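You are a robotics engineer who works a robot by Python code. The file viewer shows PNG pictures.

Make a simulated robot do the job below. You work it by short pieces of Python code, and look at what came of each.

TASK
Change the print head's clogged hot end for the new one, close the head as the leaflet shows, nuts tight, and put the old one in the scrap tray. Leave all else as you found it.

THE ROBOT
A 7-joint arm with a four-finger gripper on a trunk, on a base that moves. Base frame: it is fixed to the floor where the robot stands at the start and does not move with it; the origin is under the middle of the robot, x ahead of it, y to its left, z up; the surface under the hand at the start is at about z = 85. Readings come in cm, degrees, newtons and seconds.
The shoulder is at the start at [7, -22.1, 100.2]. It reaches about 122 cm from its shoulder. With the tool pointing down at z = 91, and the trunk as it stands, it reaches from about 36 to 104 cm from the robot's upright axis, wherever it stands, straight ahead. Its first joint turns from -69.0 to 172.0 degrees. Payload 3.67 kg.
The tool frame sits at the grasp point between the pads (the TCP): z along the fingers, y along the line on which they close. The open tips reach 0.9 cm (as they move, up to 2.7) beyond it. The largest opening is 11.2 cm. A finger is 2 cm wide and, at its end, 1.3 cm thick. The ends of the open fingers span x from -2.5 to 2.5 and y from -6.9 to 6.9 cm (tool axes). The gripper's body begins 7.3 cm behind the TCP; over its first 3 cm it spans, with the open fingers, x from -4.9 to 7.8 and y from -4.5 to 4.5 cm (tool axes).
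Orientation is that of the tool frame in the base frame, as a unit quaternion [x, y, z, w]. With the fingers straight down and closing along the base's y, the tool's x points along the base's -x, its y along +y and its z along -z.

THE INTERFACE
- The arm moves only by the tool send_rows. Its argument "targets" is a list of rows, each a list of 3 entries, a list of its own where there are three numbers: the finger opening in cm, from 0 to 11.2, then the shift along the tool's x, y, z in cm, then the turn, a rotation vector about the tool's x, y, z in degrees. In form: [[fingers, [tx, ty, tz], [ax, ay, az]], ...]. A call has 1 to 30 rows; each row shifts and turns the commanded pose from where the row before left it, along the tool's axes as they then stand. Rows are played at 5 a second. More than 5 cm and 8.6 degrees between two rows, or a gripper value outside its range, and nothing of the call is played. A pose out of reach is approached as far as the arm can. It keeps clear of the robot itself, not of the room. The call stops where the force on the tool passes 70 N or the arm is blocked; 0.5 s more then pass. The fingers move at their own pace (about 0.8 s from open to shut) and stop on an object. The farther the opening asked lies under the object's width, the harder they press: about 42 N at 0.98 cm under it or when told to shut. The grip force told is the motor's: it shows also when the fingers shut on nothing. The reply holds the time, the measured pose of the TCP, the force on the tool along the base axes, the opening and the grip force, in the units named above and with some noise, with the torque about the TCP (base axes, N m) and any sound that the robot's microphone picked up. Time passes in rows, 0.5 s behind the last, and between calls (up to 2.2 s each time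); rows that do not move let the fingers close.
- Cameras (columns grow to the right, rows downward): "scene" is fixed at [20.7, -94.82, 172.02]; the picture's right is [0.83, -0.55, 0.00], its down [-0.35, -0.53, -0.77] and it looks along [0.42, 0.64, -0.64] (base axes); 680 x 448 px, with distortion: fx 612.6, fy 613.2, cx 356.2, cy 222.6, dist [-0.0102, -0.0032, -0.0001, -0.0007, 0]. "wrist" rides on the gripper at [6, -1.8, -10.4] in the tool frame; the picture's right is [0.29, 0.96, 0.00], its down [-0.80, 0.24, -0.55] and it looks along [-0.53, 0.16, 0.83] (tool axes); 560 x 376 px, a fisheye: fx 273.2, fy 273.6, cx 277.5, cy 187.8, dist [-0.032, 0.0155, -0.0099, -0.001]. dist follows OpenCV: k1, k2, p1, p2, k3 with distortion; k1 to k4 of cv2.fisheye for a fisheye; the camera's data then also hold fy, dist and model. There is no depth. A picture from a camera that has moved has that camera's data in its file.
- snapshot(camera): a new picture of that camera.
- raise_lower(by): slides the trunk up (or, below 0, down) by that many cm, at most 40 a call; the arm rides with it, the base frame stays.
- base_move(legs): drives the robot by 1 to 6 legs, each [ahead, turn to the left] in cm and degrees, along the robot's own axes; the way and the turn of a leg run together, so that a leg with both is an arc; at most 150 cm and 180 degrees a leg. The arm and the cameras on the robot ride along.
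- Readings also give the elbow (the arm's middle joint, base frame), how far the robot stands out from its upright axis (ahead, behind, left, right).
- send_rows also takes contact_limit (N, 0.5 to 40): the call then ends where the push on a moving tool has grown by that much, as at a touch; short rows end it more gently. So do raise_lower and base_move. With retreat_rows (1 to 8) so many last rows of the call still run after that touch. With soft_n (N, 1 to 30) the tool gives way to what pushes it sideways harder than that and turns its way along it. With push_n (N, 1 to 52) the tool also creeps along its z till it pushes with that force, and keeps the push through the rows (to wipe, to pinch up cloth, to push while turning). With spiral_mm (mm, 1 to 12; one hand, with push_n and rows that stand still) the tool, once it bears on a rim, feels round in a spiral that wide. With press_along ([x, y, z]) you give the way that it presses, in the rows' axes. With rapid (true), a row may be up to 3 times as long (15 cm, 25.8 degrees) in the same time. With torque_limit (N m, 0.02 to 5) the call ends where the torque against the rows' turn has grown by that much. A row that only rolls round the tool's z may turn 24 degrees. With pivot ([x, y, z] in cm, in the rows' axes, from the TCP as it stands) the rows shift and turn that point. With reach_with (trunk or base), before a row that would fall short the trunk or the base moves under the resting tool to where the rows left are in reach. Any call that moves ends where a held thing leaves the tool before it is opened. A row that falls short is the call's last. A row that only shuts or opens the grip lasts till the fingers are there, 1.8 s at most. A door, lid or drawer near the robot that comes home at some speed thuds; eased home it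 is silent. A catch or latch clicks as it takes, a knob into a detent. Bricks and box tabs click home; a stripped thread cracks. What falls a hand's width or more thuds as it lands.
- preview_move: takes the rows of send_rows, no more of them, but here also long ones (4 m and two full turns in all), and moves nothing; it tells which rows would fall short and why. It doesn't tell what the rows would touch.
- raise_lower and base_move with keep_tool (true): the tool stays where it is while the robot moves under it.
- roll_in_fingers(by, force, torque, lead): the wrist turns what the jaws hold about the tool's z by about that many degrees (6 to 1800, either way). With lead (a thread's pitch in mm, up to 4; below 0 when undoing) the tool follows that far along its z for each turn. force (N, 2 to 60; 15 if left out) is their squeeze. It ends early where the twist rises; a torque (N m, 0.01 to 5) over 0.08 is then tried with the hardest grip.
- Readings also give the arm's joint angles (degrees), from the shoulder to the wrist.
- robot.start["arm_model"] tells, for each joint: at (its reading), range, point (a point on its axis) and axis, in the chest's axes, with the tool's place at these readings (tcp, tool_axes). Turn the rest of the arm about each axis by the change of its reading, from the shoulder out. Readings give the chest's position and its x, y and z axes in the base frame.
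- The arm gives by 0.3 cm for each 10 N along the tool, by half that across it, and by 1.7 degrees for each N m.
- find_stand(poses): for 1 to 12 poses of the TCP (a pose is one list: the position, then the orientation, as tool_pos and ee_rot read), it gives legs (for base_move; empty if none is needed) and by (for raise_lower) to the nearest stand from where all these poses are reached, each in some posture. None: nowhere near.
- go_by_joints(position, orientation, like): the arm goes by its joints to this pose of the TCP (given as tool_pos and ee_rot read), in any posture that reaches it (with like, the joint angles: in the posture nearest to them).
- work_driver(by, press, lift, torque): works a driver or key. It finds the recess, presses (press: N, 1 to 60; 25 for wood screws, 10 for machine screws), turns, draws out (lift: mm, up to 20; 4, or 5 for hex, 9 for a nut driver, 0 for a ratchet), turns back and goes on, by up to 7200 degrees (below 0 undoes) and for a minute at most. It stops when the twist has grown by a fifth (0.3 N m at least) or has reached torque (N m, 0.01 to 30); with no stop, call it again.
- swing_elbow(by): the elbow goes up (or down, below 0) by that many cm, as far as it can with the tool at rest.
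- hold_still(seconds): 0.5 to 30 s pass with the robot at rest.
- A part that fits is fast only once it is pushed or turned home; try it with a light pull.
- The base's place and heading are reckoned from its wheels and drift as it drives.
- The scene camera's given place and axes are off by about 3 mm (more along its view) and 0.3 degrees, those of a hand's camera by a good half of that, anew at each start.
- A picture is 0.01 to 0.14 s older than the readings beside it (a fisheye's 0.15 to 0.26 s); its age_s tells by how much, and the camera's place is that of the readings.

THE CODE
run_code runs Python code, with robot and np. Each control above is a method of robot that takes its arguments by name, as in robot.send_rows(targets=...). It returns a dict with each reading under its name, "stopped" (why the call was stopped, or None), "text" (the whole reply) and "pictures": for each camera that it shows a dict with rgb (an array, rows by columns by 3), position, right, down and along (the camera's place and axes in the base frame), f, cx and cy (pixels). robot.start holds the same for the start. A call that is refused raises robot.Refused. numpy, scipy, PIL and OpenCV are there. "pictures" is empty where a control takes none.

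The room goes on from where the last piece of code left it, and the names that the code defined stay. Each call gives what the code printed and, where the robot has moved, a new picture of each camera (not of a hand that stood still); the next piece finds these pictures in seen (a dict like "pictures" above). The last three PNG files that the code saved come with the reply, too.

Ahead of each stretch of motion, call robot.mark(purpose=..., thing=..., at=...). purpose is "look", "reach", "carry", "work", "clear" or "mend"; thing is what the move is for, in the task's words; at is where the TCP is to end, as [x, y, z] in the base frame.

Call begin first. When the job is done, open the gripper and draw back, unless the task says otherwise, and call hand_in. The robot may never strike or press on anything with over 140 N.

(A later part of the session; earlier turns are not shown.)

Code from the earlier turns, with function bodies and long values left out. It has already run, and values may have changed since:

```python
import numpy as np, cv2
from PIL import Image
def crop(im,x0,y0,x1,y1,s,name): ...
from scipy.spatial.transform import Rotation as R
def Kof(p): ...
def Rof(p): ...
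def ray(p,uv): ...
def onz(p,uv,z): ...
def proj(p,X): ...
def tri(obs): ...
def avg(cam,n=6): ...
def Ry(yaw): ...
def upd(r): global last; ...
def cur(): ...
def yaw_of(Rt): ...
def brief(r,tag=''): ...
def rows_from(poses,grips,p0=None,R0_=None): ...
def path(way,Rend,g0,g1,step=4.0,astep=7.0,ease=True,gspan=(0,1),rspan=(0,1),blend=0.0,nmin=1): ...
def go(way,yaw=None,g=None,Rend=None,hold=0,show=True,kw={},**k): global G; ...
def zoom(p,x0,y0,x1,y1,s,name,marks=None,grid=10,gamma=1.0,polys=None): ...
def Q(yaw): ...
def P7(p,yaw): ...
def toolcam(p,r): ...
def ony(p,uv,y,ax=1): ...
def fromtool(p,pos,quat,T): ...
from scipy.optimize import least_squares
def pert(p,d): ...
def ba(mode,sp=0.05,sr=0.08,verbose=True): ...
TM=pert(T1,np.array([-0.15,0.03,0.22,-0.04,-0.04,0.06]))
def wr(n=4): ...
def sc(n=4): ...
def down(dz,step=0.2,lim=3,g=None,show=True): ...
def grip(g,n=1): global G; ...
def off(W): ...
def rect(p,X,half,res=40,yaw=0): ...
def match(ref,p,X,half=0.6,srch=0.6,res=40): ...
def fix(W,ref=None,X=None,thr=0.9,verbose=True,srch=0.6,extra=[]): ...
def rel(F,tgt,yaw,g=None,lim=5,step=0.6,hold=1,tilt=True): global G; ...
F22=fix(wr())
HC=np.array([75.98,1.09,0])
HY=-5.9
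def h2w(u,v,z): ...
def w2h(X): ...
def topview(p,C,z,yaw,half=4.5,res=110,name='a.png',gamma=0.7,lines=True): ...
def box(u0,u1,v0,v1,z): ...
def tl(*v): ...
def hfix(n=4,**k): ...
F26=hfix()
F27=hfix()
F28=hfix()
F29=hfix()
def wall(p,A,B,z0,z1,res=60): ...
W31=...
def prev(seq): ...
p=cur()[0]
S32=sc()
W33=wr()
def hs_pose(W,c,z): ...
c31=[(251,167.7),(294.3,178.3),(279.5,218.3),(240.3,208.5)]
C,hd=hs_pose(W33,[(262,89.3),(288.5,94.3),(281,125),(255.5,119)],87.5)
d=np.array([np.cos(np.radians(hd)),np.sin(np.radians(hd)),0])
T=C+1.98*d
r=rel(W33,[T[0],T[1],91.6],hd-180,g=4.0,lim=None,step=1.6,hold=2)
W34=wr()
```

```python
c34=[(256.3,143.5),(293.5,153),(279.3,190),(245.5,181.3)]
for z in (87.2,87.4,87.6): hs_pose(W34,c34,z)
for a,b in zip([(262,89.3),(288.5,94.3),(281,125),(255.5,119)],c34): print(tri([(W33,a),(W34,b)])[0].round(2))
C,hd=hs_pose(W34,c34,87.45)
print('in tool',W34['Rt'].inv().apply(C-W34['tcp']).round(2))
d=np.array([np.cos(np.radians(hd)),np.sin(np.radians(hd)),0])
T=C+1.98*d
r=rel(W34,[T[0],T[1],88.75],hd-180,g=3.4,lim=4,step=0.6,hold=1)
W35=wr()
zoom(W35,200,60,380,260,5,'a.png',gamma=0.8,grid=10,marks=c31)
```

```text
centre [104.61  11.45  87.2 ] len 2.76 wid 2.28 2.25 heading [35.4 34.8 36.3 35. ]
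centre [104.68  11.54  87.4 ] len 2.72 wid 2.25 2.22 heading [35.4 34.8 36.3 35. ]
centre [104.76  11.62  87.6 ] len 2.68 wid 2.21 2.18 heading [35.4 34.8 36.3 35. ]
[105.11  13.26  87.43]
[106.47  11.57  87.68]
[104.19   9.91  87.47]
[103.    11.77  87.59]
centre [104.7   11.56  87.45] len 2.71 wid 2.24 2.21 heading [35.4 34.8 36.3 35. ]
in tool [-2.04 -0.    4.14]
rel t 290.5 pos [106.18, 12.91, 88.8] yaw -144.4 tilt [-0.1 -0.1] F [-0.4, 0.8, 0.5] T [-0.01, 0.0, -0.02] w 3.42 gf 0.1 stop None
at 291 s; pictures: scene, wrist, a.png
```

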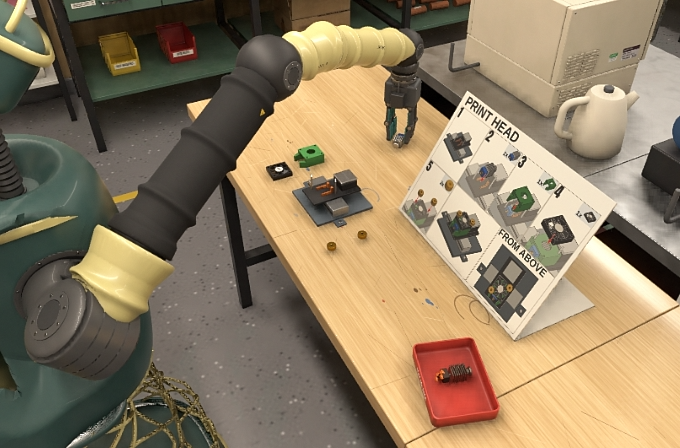

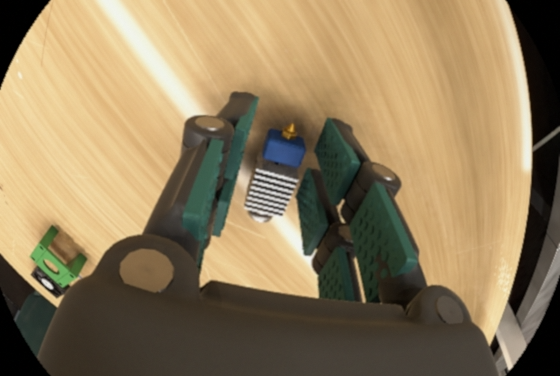

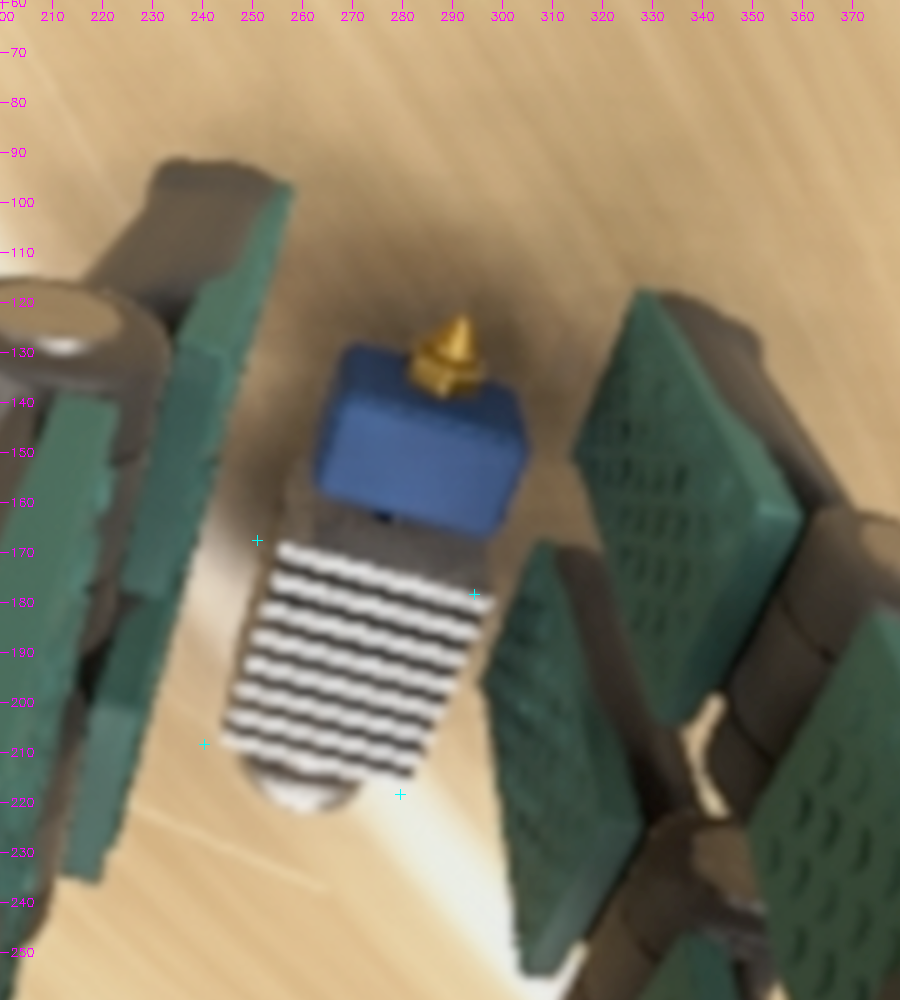

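```python
r=upd(robot.send_rows(targets=[[1.3,[0,0.1,0],[0,0,0]],[1.3,[0,0,0],[0,0,0]],[1.3,[0,0,0],[0,0,0]]]));G=1.3;brief(r)
W36=wr()
if 2.0<r['grip_width']<2.35:
    p=cur()[0];T=h2w(-2.0,0.05,97.3)
    robot.mark(purpose='carry',thing='new hot end',at=[float(x) for x in h2w(-2.0,0.05,92.2)])
    r=go([[p[0],p[1],100.5],[T[0],T[1],101.5],T],yaw=HY,blend=4,rspan=(0.12,0.93),astep=8,hold=1)
    print(r['joint angles'],r['elbow'])
    F37=hfix(srch=1.0);S37=sc()
    zoom(W36,200,60,380,260,4,'c.png',gamma=0.8,grid=10,marks=c31)
    zoom(F37,200,60,380,260,5.5,'a.png',gamma=0.7,grid=10,marks=c31)
    zoom(S37,285,140,355,210,14,'b.png',gamma=0.6)
```

```text
t 291.2 pos [106.2, 12.8, 88.8] yaw -144.4 tilt [0.1 0.3] F [0.0, 0.4, -0.2] T [-0.01, -0.01, 0.0] w 2.21 gf 32.9 stop None
 t 297.4 pos [73.92, 1.45, 97.17] yaw -6.2 tilt [-0.2 -0.1] F [-0.1, -0.5, -0.1] T [-0.03, -0.01, -0.03] w 2.21 gf 33.0 stop None
[150.2, 12.4, 40.9, 112.3, -34.0, -56.3, 60.2] [47.9, -30.9, 143.65]
fix tcp [74.11  1.23 97.32] yaw -6.42 tilt [-0.18 -0.03] d [ 0.14 -0.21  0.11  0.    0.   -0.04] res {'scrR': 0.1, 'tabR': 0.1, 'plFR': 0.1, 'plFL': 0.3, 'carFR': 0.6, 'carFL': 0.2, 'tabL': 0.1, 'motRL': 0.1}
   head frame u,v,z [-1.870e+00 -5.000e-02  9.732e+01]
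at 297 s; pictures: scene, wrist, c.png, a.png, b.png
```

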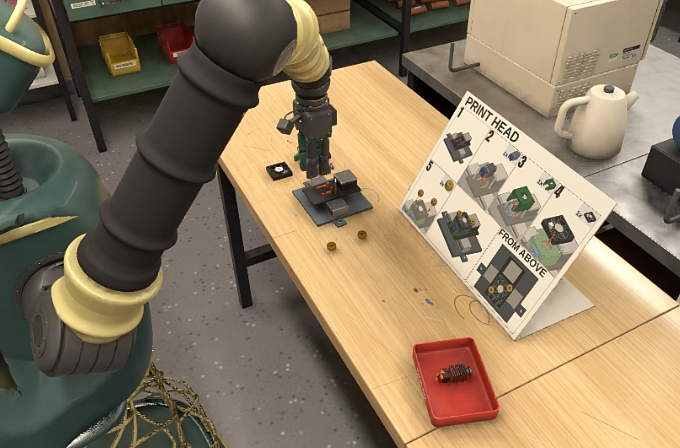

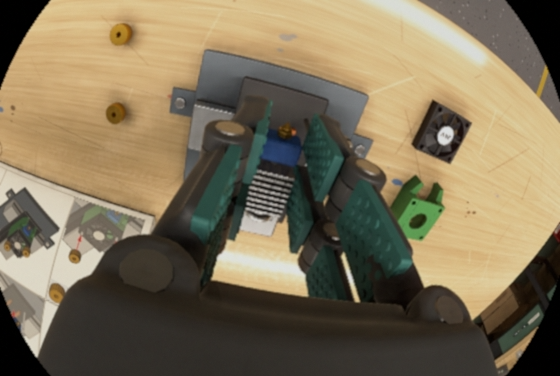

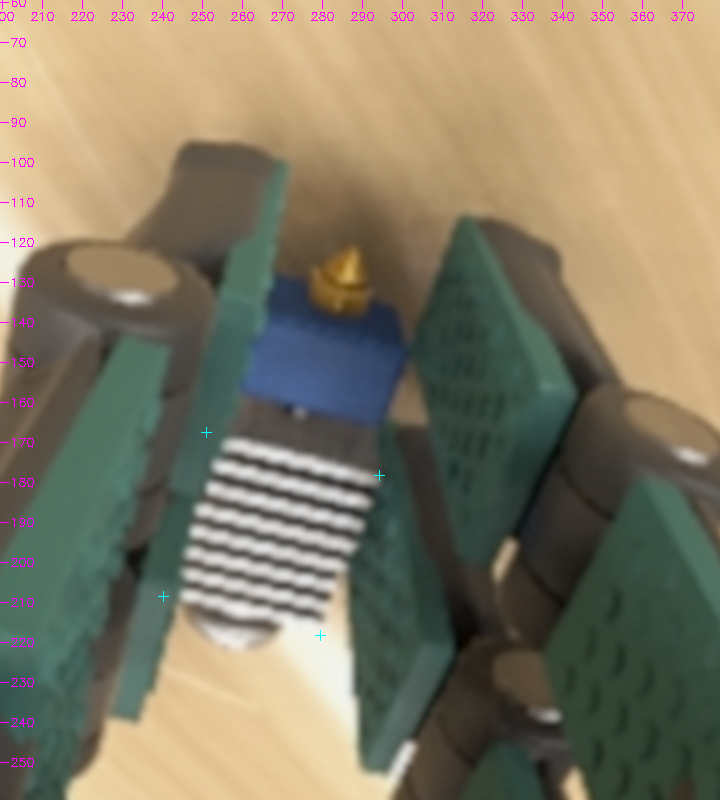

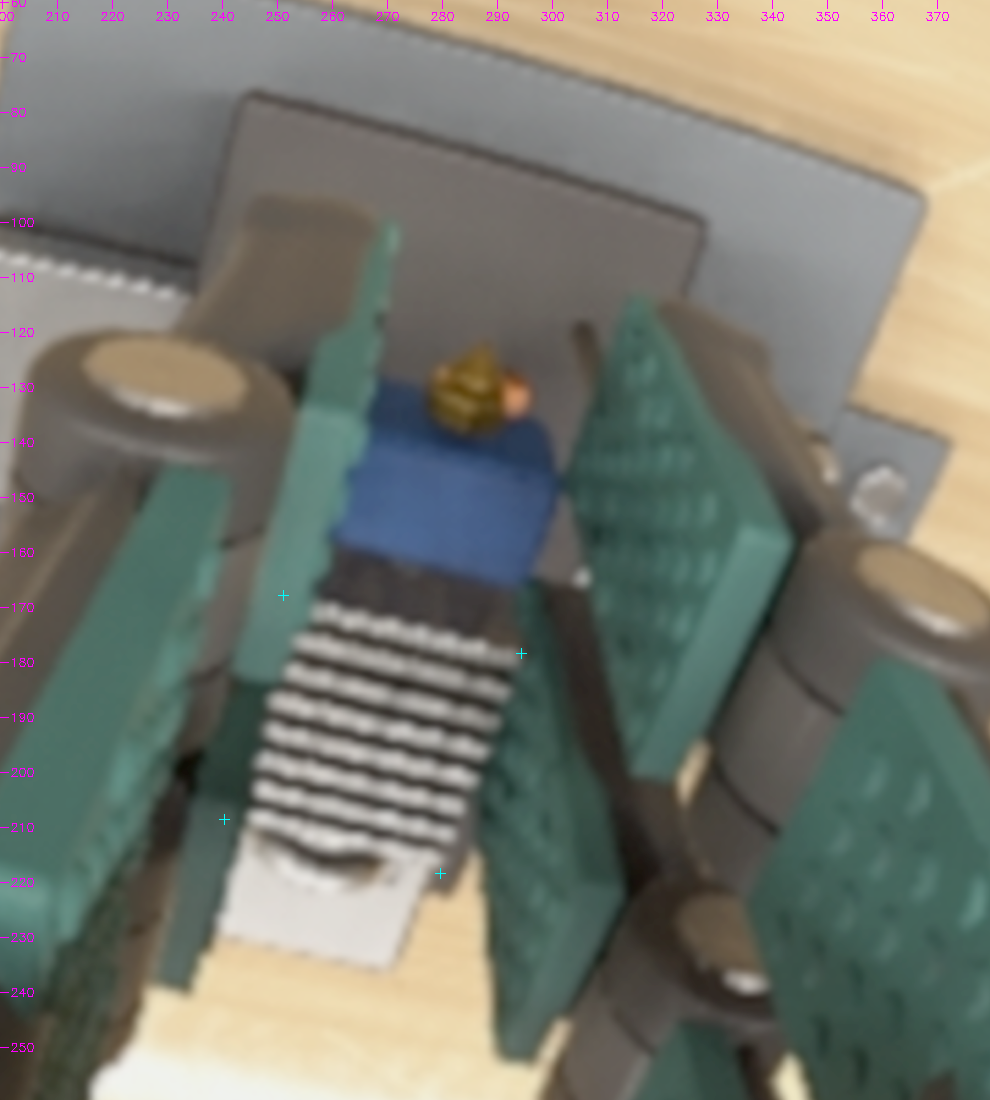

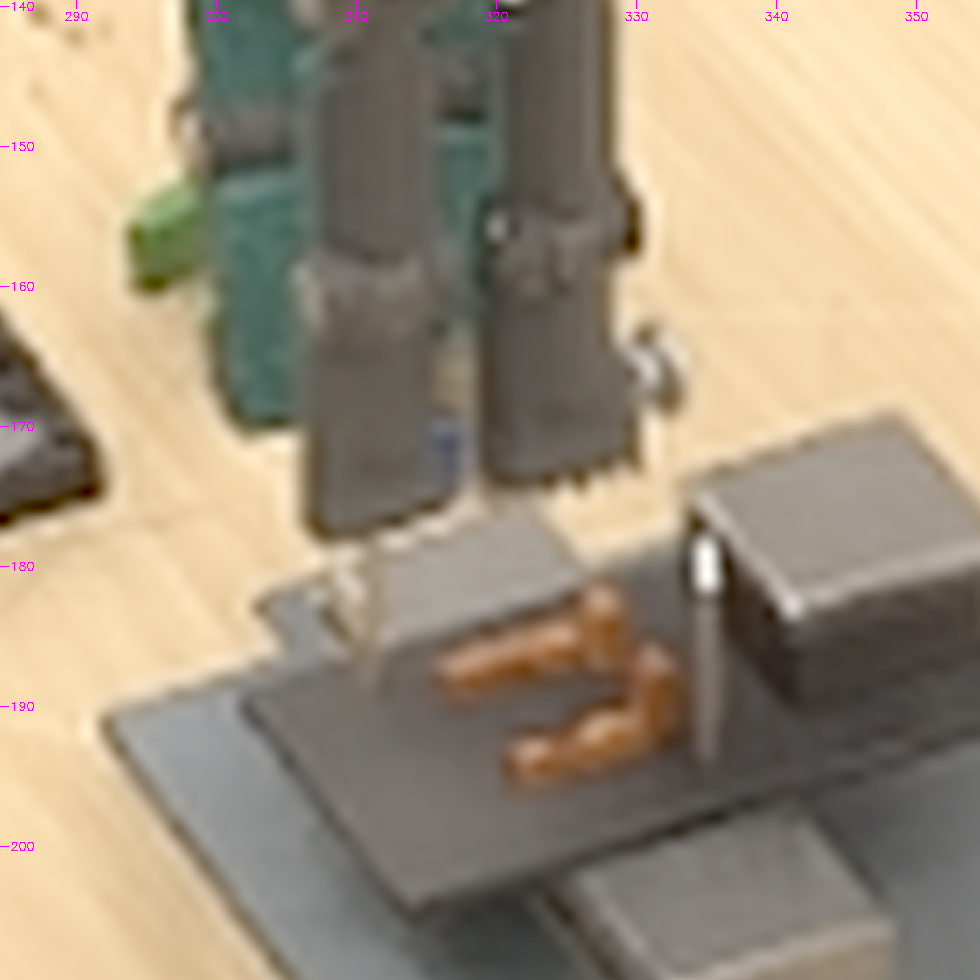

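```python
from scipy.signal import find_peaks
def fins(W,z=1.35):
    x=np.linspace(-0.3,-3.7,341);o=[]
    for y in np.linspace(-0.2,0.7,10):
        uv=proj(TM,np.c_[x,np.full_like(x,y),np.full_like(x,z)]).astype(np.float32)
        o.append(cv2.remap(W['rgb'].astype(np.float32).mean(2),uv[None,:,0],uv[None,:,1],cv2.INTER_CUBIC)[0])
    o=np.mean(o,0);pk,_=find_peaks(o,prominence=12,distance=22);return x[pk][:8]
for n,W in (('F28',F28),('F29',F29),('W31',W31),('W36',W36),('F37',F37)):
    f=fins(W);print(n,f.round(2),'pitch %.4f'%np.polyfit(range(7),f[:7],1)[0],'mean7 %.3f'%f[:7].mean())
r=rel(F37,h2w(-1.97,0.04,94.2),HY,lim=4,step=0.5,hold=1)
F38=hfix();S38=sc()
zoom(F38,200,60,380,260,5.5,'a.png',gamma=0.7,grid=10)
zoom(S38,290,160,350,210,16,'b.png',gamma=0.6)
```

```text
F28 [-0.85 -1.2  -1.55 -1.89 -2.24 -2.58 -2.93 -3.28] pitch -0.3461 mean7 -1.891
F29 [-0.85 -1.2  -1.55 -1.89 -2.24 -2.58 -2.93 -3.29] pitch -0.3461 mean7 -1.891
W31 [-0.85 -1.2  -1.55 -1.9  -2.24 -2.59 -2.94 -3.3 ] pitch -0.3479 mean7 -1.896
W36 [-0.81 -1.16 -1.51 -1.86 -2.2  -2.55 -2.9  -3.26] pitch -0.3479 mean7 -1.856
F37 [-0.81 -1.16 -1.51 -1.86 -2.21 -2.55 -2.9  -3.26] pitch -0.3482 mean7 -1.857
rel t 299.1 pos [74.07, 1.5, 94.18] yaw -5.7 tilt [-0.2  0. ] F [0.0, -1.0, 0.3] T [0.0, 0.0, -0.02] w 2.21 gf 33.0 stop None
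fix tcp [74.18  1.36 94.4 ] yaw -5.99 tilt [-0.26  0.01] d [ 0.14 -0.14  0.26 -0.01  0.03 -0.18] res {'scrR': 0.3, 'tabR': 0.3, 'plFR': 0.3, 'plFL': 0.3, 'carFR': 0.5, 'carFL': 0.0, 'tabL': 0.2, 'carRL': 0.8}
   head frame u,v,z [-1.82e+00  9.00e-02  9.44e+01]
at 299 s; pictures: scene, wrist, a.png, b.png
```

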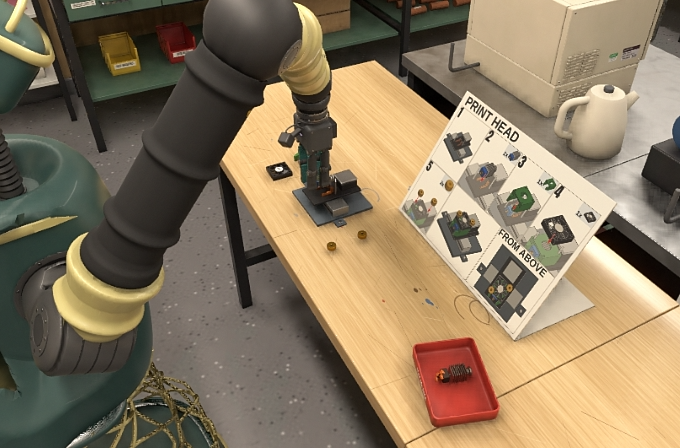

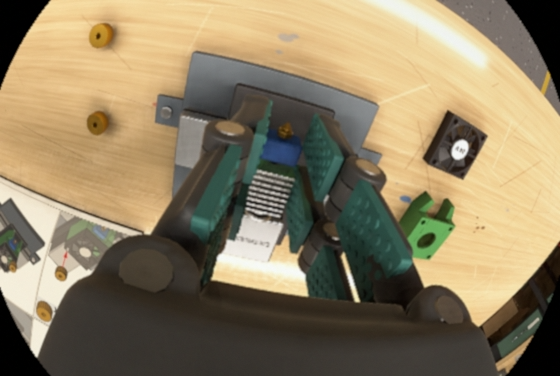

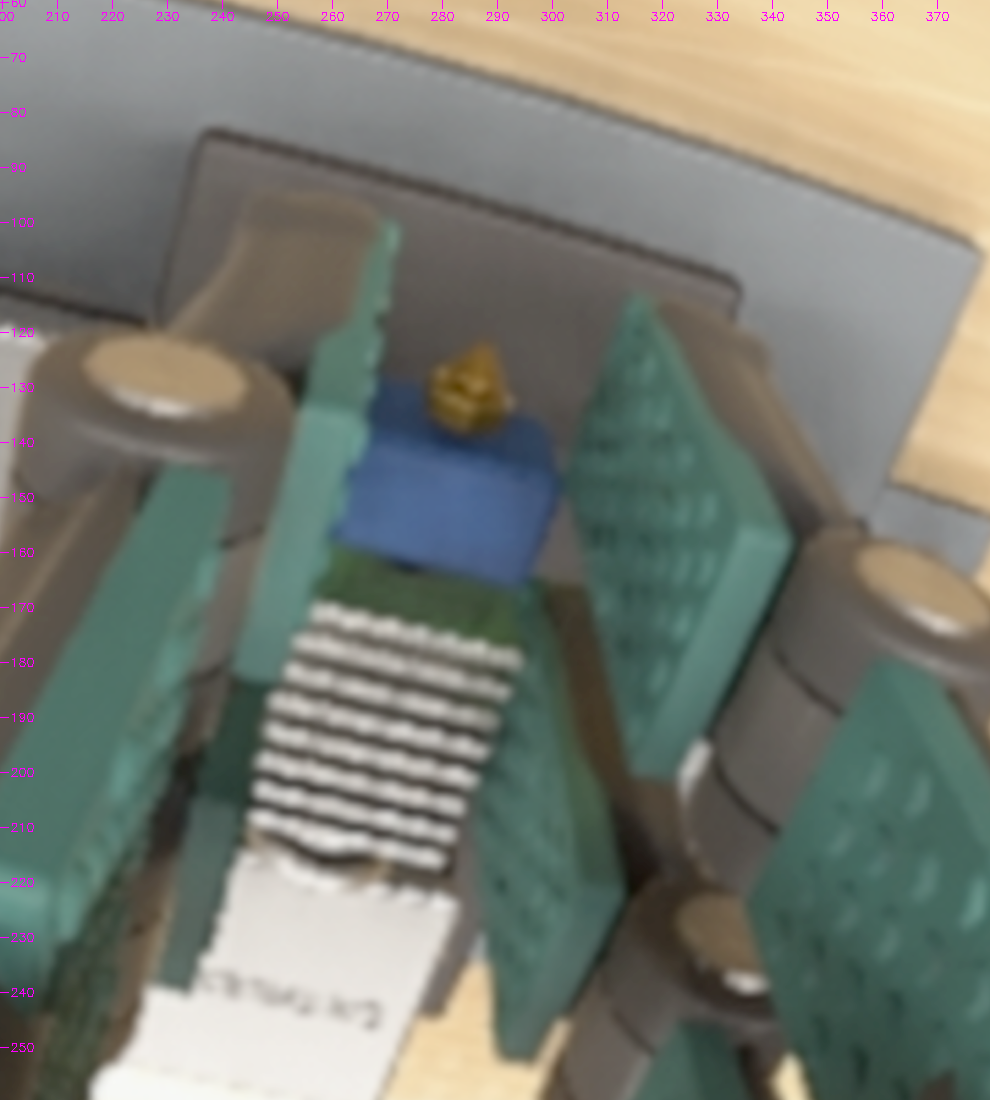

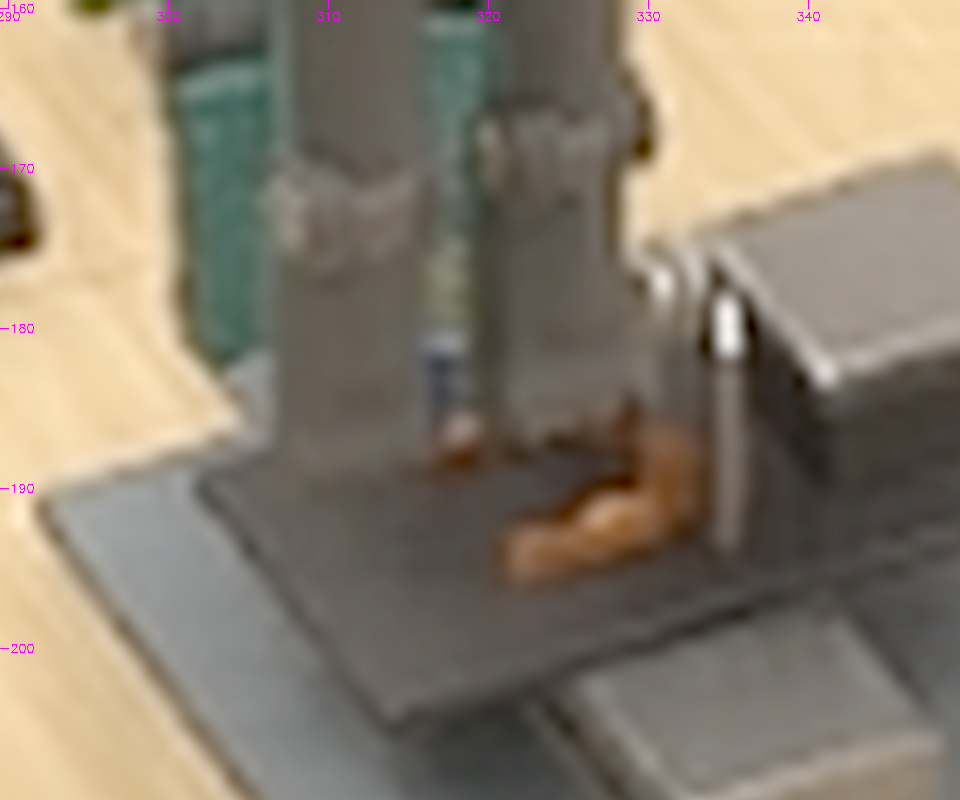

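```python
r=rel(F38,h2w(-1.96,0.02,93.85),HY,lim=4,step=0.2,hold=1,tilt=False)
F39=hfix();S39=sc()
zoom(S39,290,160,350,210,16,'b.png',gamma=0.6)
```

```text
rel t 300.1 pos [73.82, 1.34, 93.54] yaw -5.7 tilt [-0.2  0. ] F [-0.4, 0.4, 0.0] T [0.03, 0.03, -0.03] w 2.21 gf 33.4 stop None
fix tcp [73.97  1.2  93.78] yaw -5.96 tilt [-0.23  0.1 ] d [ 0.16 -0.17  0.29 -0.   -0.04 -0.23] res {'scrR': 0.2, 'tabR': 0.6, 'plFR': 0.2, 'plFL': 0.2, 'carFR': 0.5, 'carFL': 0.1, 'tabL': 0.2}
   head frame u,v,z [-2.01 -0.1  93.78]
at 300 s; pictures: scene, wrist, b.png
```

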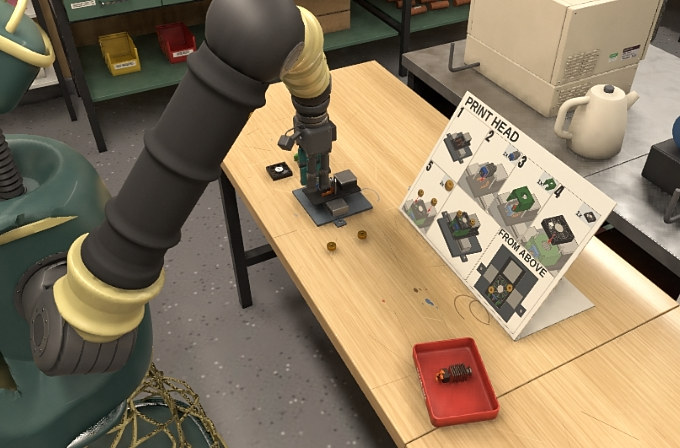

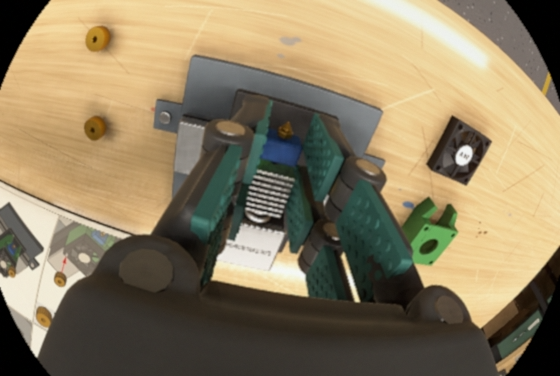

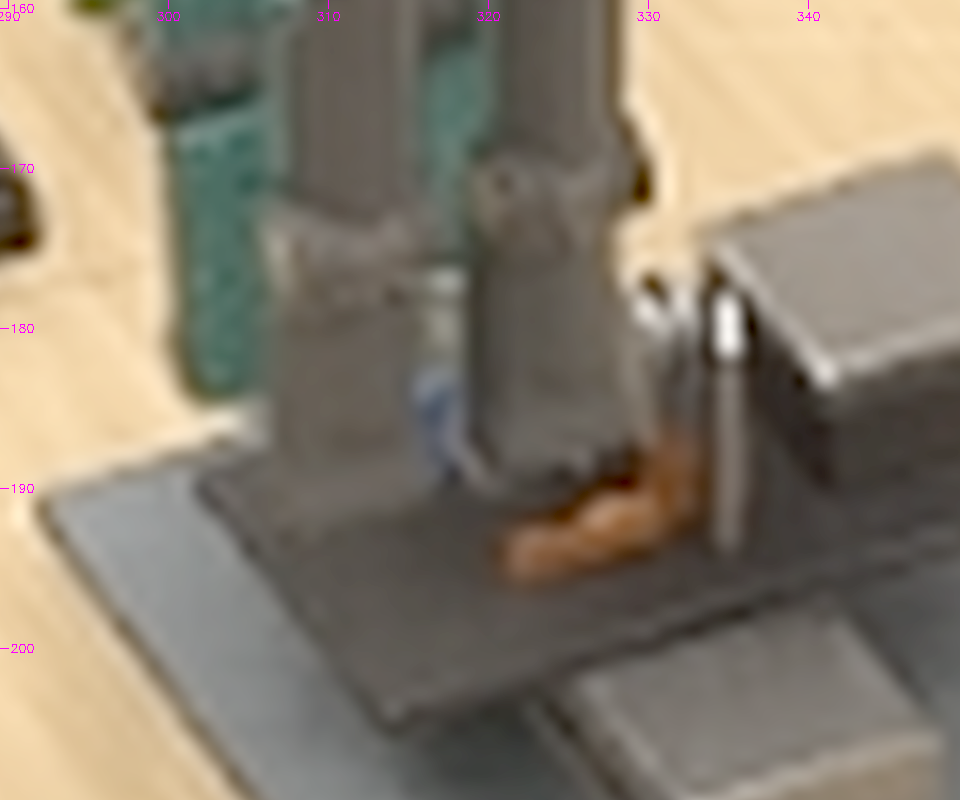

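```python
p0,Rc=F39['tcp'],F39['Rt']
poses=[(h2w(-1.97,-0.02,93.58),Rc)]+[(h2w(-1.97,-0.02,z),Rc) for z in np.arange(93.38,91.7,-0.2)]
r=upd(robot.send_rows(targets=rows_from(poses,[G]*len(poses),p0,Rc),contact_limit=8));print(r['text'])
F40=hfix();S40=sc()
print(fins(F40).round(2))
zoom(F40,200,60,380,260,5.5,'a.png',gamma=0.7,grid=10)
zoom(S40,290,160,350,210,16,'b.png',gamma=0.6)
```

```text
time_s: 302.7
tool_pos: [73.86, 1.5, 92.22]
ee_rot: [0.049, 0.999, 0.0, 0.001]
ft_force: [0.8, 1.0, 0.9]
ft_torque: [0.02, -0.03, 0.04]
grip_width: 2.21
finger_force: 33.6
joint angles: [147.7, 10.6, 38.8, 114.5, -36.1, -50.5, 61.2]
elbow: [50.02, -29.5, 142.54]
joints allow a turn about the tool's z of: [130.0, -260.0]
trunk travel left (down, up): [-45.3, 38.7]
robot x, y, heading: [13.01, 0.1, -0.0]
stands out: [67.4, 28.0, 30.0, 37.9]
chest position: [13.23, -0.02, 100.42]
chest axes: [[1.0, 0.0, -0.0001], [0.0, 1.0, 0.0002], [0.0001, -0.0002, 1.0]]
stopped in row 10: the force on the tool changed by as much as was asked; the commanded pose now lies on the row's line, as far along as the tool got
fix tcp [74.    1.29 92.27] yaw -5.95 tilt [-0.02  0.17] d [ 0.11 -0.22  0.07 -0.02 -0.01 -0.13] res {'tabR': 0.3, 'plFR': 0.2, 'plFL': 0.4, 'carFR': 0.8, 'carFL': 0.6, 'tabL': 0.3}
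   head frame u,v,z [-1.990e+00 -1.000e-02  9.227e+01]
[-0.81 -1.16 -1.51 -1.86 -2.21 -2.55 -2.9  -3.26]
at 303 s; pictures: scene, wrist, a.png, b.png
```

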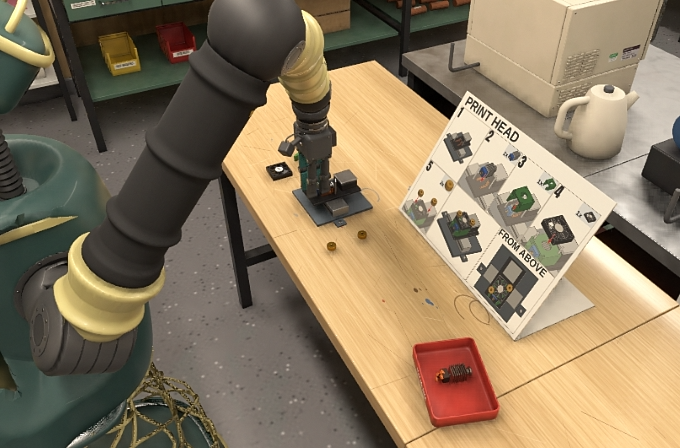

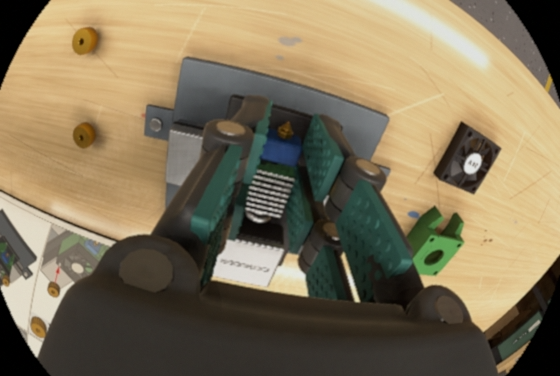

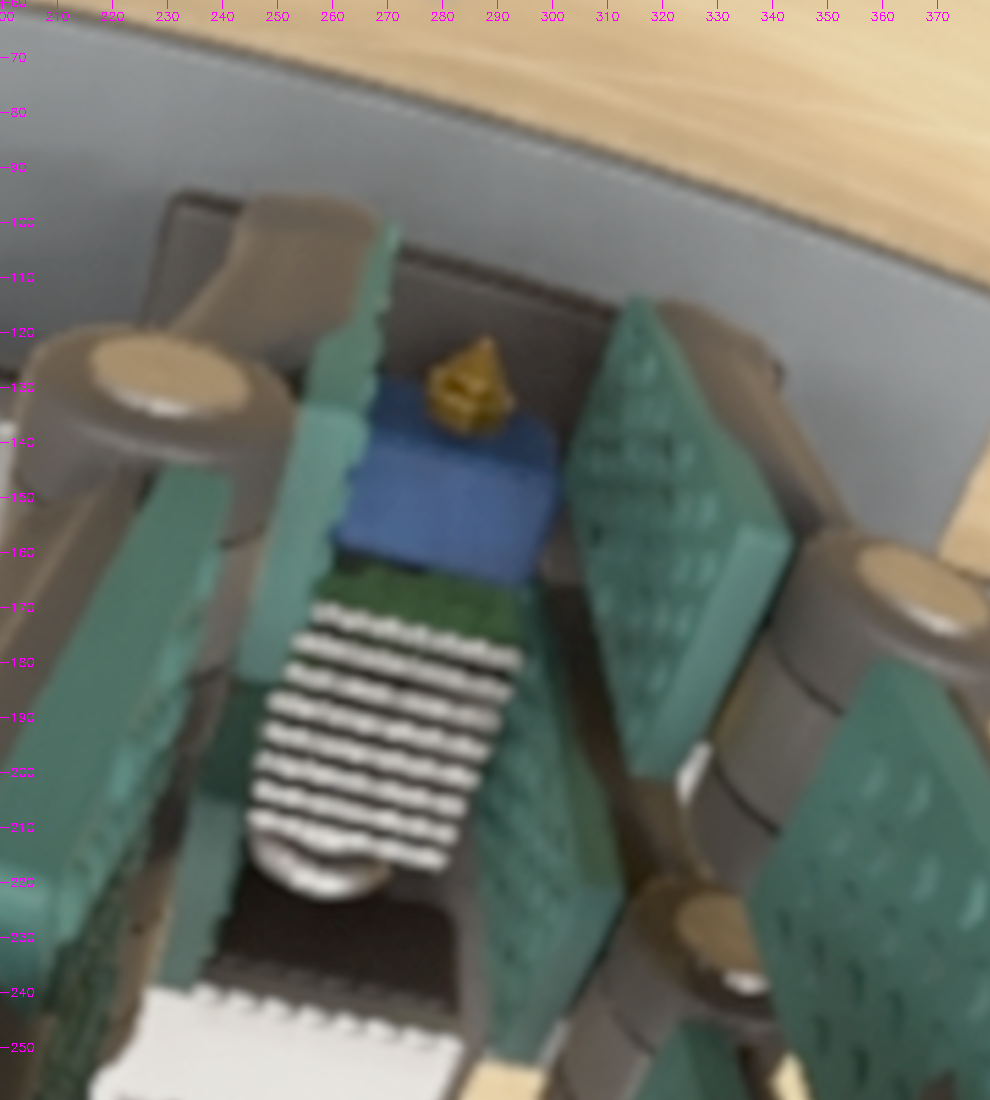

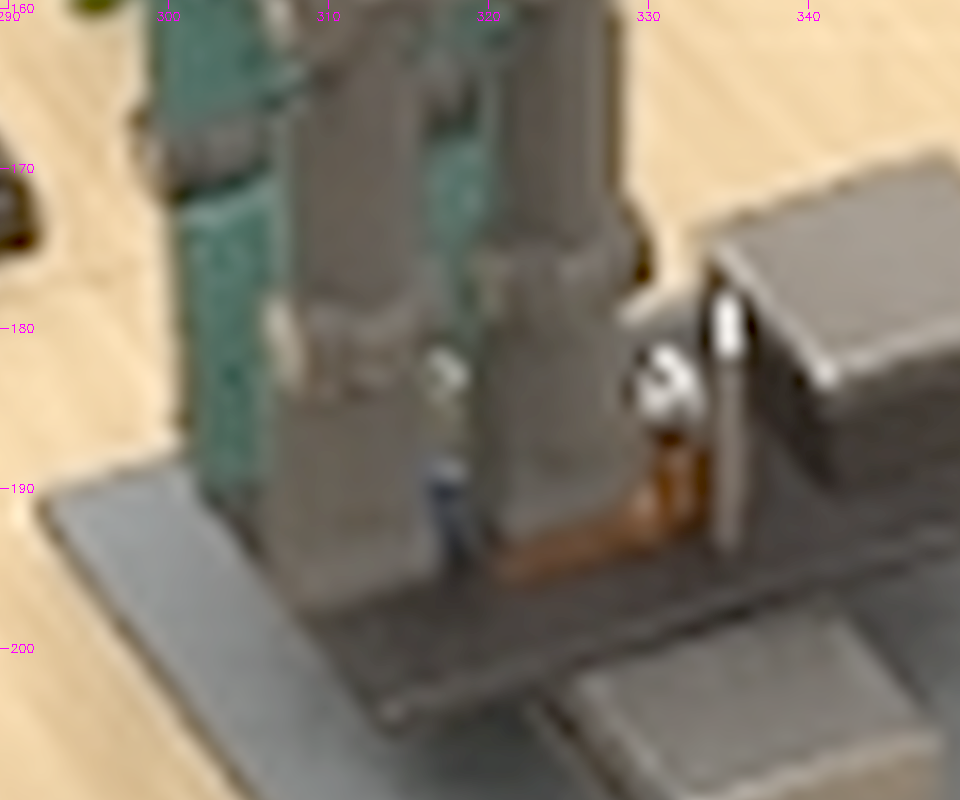

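```python
robot.mark(purpose='clear',thing='new hot end',at=[74,1.3,96.3])
grip(3.2)
F41=hfix()
r=upd(robot.send_rows(targets=[[G,[0,0,-0.5],[0,0,0]]]*8,contact_limit=6)); brief(r)
F42=hfix(8);S42=sc(8)
a=topview(F26,HC,91.0,HY,half=3.5,res=80,name=None);b=topview(F42,HC,91.0,HY,half=3.5,res=80,name=None)
c=topview(F27,HC,91.0,HY,half=3.5,res=80,name=None);d=topview(F41,HC,91.0,HY,half=3.5,res=80,name=None)
Image.fromarray(np.vstack([np.hstack([a,b]),np.hstack([c,d])])).save('a.png')
zoom(S42,295,165,345,210,20,'b.png',gamma=0.6)
```

```text
grip t 303.2 pos [73.87, 1.46, 92.19] yaw -5.6 tilt [ 0.1 -0. ] F [0.3, 0.2, 0.9] T [-0.02, -0.03, 0.0] w 3.21 gf 0.0 stop None
fix tcp [74.    1.25 92.22] yaw -5.75 tilt [-0.07  0.19] d [ 0.1  -0.22  0.05 -0.02  0.    0.06] res {'tabR': 0.2, 'plFR': 0.3, 'plFL': 0.0, 'carFR': 3.8}
   head frame u,v,z [-1.990e+00 -5.000e-02  9.222e+01]
 t 305.2 pos [73.93, 1.58, 96.17] yaw -5.6 tilt [ 0.1 -0. ] F [-0.5, -0.3, 0.4] T [-0.01, 0.05, -0.01] w 3.21 gf 0.2 stop None
fix tcp [74.01  1.35 96.05] yaw -5.87 tilt [-0.01  0.17] d [ 0.02 -0.16 -0.07 -0.04  0.03 -0.09] res {'scrR': 0.1, 'tabR': 0.2, 'plFR': 0.1, 'plFL': 0.3, 'carFR': 0.3, 'carFL': 0.1, 'tabL': 0.2, 'carRL': 0.7}
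   head frame u,v,z [-1.980e+00  6.000e-02  9.605e+01]
at 305 s; pictures: scene, wrist, a.png, b.png
```

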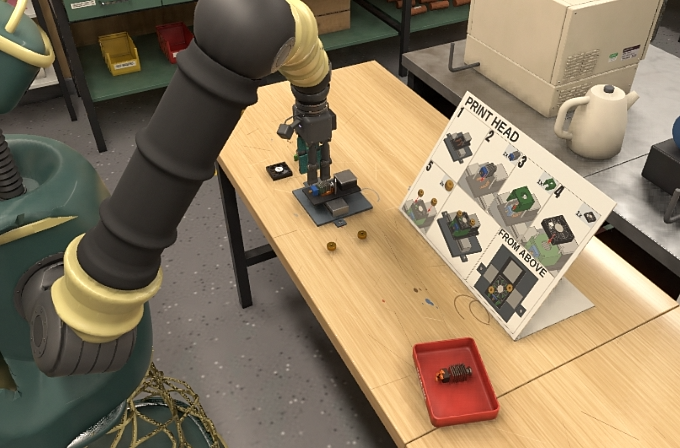

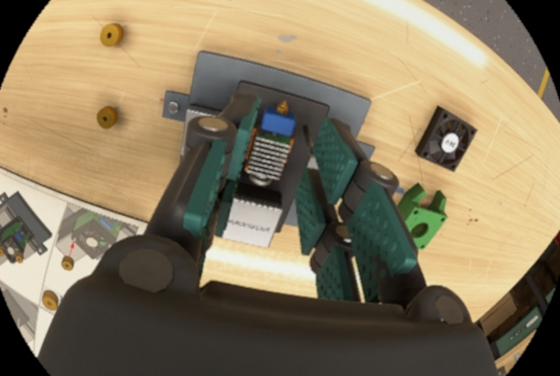

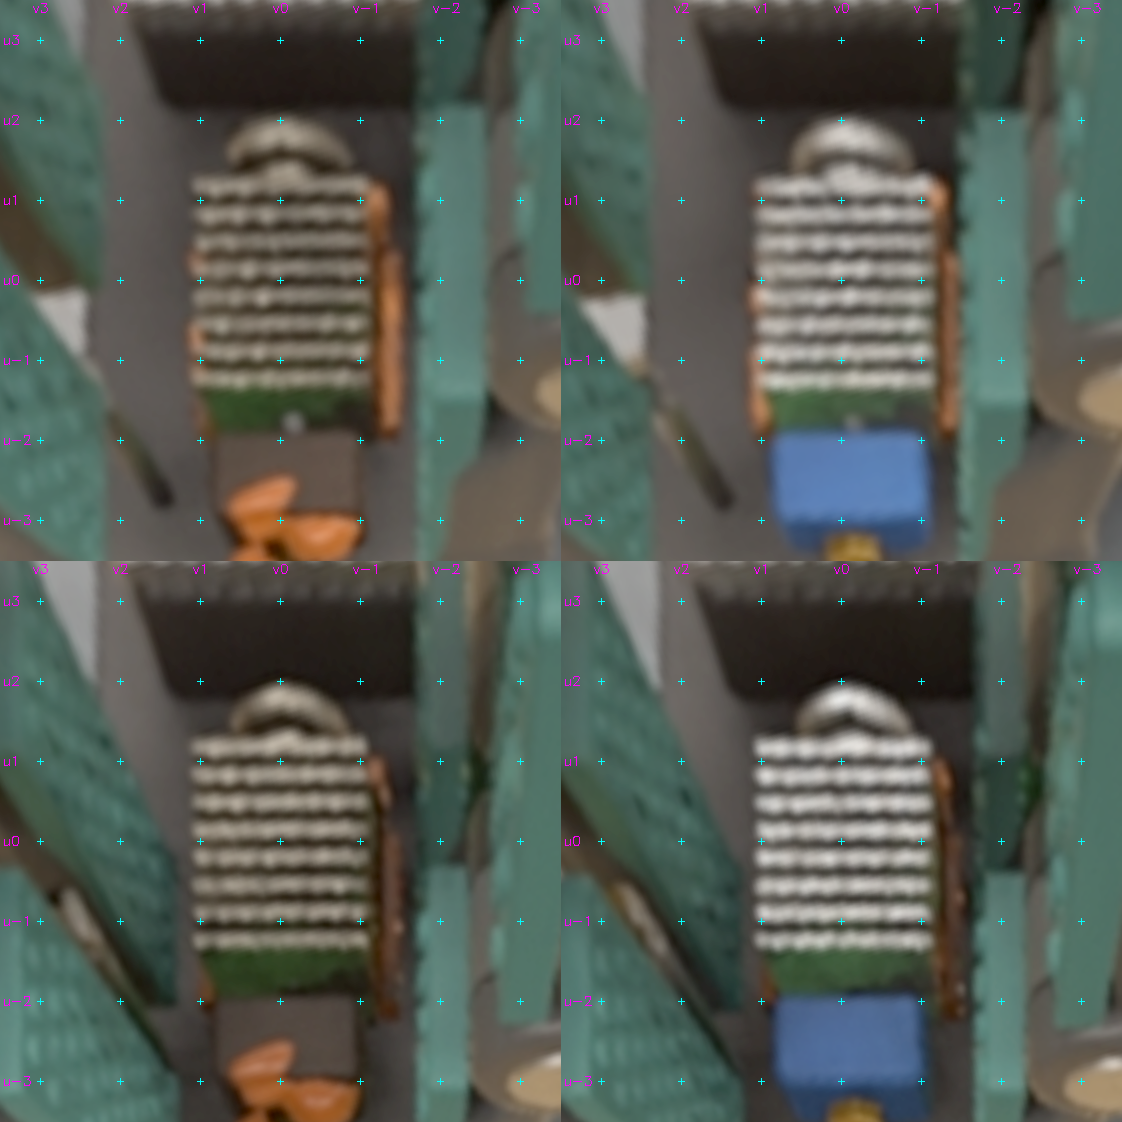

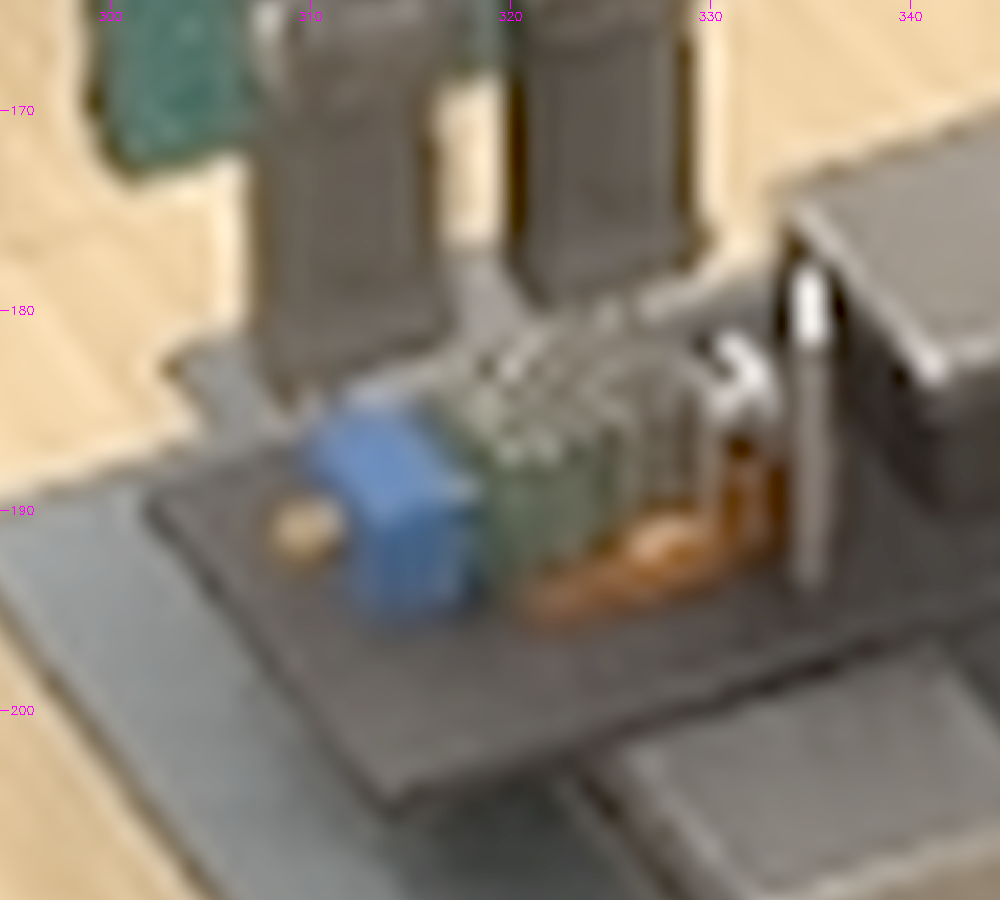

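```python
p=cur()[0]
robot.mark(purpose='reach',thing='shroud',at=[82.5,18.1,88.9])
r=go([[p[0],p[1],98.5],[82.5,18.1,98],[82.5,18.1,92.3]],yaw=-5.7,g=6.4,gspan=(0.15,1),blend=3,hold=1)
W43=wr()
zoom(W43,170,40,400,250,5,'a.png',gamma=0.75,grid=20)
```

```text
t 307.6 pos [82.25, 18.01, 92.34] yaw -5.6 tilt [ 0.1 -0. ] F [-0.6, 0.7, 0.4] T [-0.01, -0.02, 0.0] w 6.41 gf 0.1 stop None
at 308 s; pictures: scene, wrist, a.png
```

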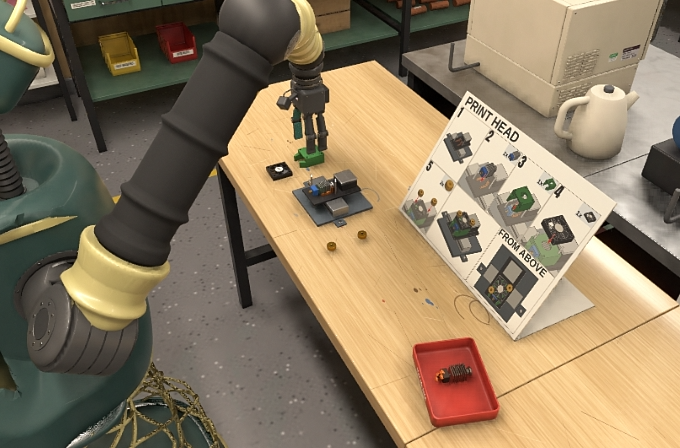

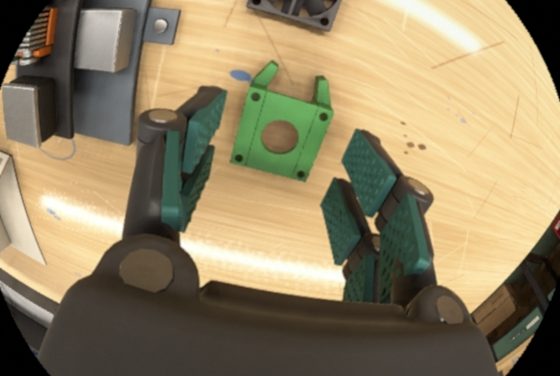

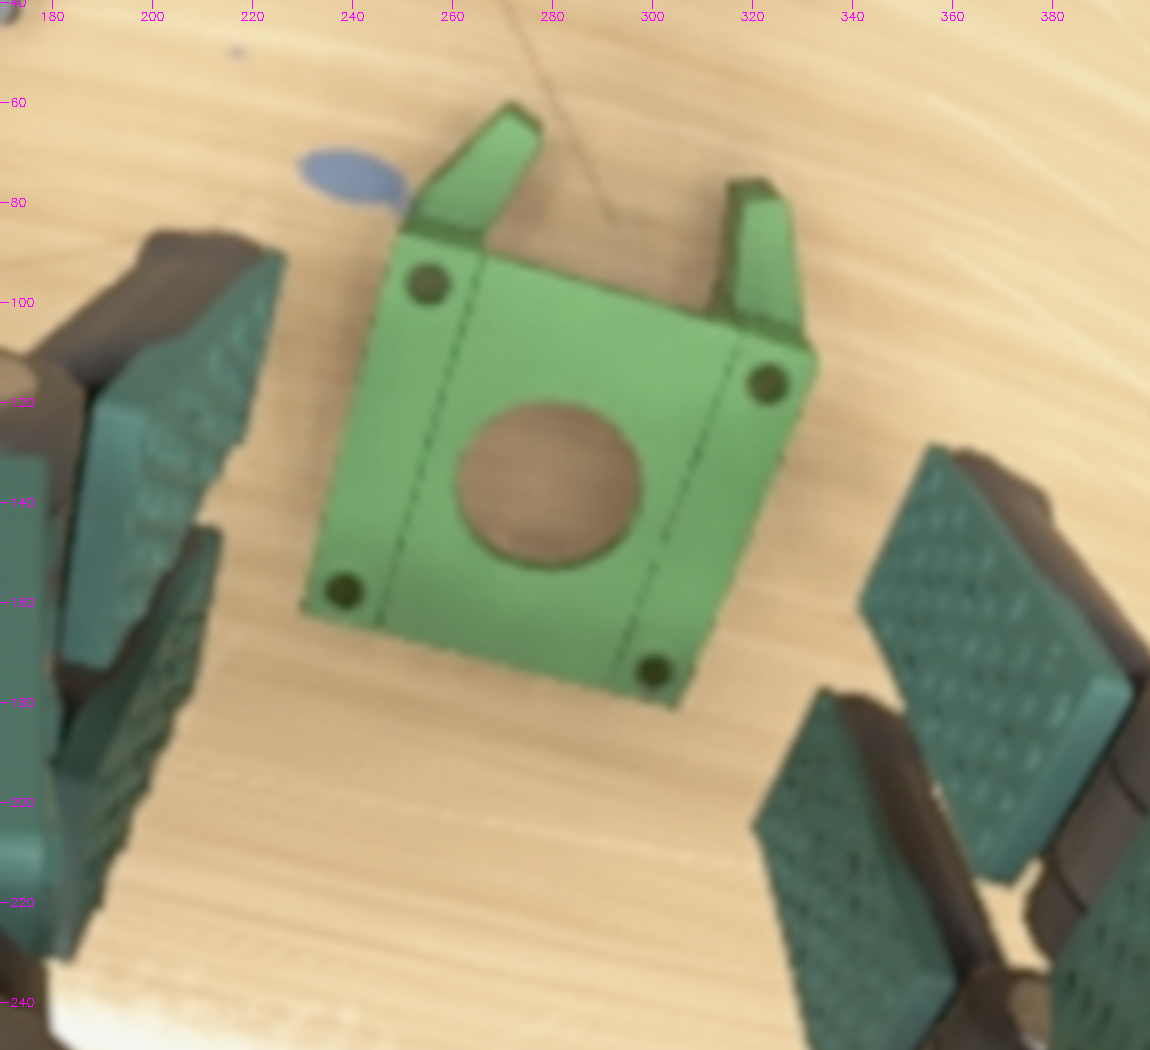

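```python
def blob(W,uv,r=7.5):
    g=W['rgb'].astype(float)[...,1];uv=np.array(uv,float)
    for it in range(5):
        yy,xx=np.mgrid[int(uv[1]-r-1):int(uv[1]+r+2),int(uv[0]-r-1):int(uv[0]+r+2)]
        d=np.hypot(xx-uv[0],yy-uv[1]);v=g[yy,xx]
        lo=np.percentile(v[d<2.5],50);hi=np.percentile(v[(d>r-1.5)&(d<r)],50)
        w=np.clip((0.75*hi+0.25*lo-v)/(0.5*(hi-lo)),0,1)*(d<r-1)
        uv=np.array([(w*xx).sum(),(w*yy).sum()])/w.sum()
    return uv
SQ=np.array([[2,-2,0],[2,2,0],[-2,2,0],[-2,-2,0.]])   # FR,FL,RL,RR in tool axes
def inhand(W,uvs,r=7,refine=True,use=(0,1,2,3)):
    uvs=np.array([blob(W,u,r) if refine else u for u in uvs]);use=list(use)
    f=lambda x:(proj(TM,R.from_euler('z',x[3],degrees=True).apply(SQ[use])+x[:3])-uvs[use]).ravel()
    s=least_squares(f,[0,0,2,0]);print('in hand',s.x.round(3),'rms %.2f'%np.sqrt(np.mean(s.fun**2)),uvs.round(1).tolist());return s.x
hs_old=inhand(F22,[(248.8,108),(334.8,133),(305.2,201.8),(229.5,182.8)],r=8)
x=inhand(W43,[(255.2,96.4),(323,116.4),(300.3,173.8),(238.3,157.8)],r=6.5)
d=x-hs_old; print(d)
n=5;rows=[[6.4,[float(d[0]/n),float(d[1]/n),float(d[2]/n)],[0,0,float(d[3]/n)]]]*n
r=upd(robot.send_rows(targets=rows,contact_limit=5));brief(r)
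if not r['stopped']:
    grip(4.3,2)
    W44=wr()
    hs_new=inhand(W44,[(248.8,108),(334.8,133),(305.2,201.8),(229.5,182.8)],r=8)
    zoom(W44,170,40,400,250,5,'a.png',gamma=0.75,grid=20)
```

```text
in hand [ 0.213 -0.009  1.151 -0.034] rms 0.20 [[248.7, 108.2], [335.0, 133.3], [305.7, 201.7], [229.4, 182.6]]
in hand [-0.132  0.097  4.545  0.034] rms 0.06 [[255.2, 96.5], [323.2, 116.5], [300.4, 174.2], [238.5, 157.9]]
[-0.3454855   0.10544216  3.39394035  0.0673234 ]
 t 309.3 pos [82.76, 18.18, 88.73] yaw -5.6 tilt [ 0.1 -0. ] F [0.0, 0.3, -0.2] T [0.02, 0.06, -0.01] w 6.41 gf 0.0 stop None
grip t 310.1 pos [82.74, 18.1, 88.68] yaw -5.6 tilt [ 0.1 -0. ] F [-0.2, 0.3, 1.0] T [0.01, 0.0, -0.03] w 5.0 gf 26.7 stop None
in hand [ 3.570e-01 -1.000e-03  1.148e+00 -7.400e-02] rms 0.14 [[249.7, 105.2], [336.4, 130.6], [306.6, 199.4], [230.1, 180.6]]
at 310 s; pictures: scene, wrist, a.png
```

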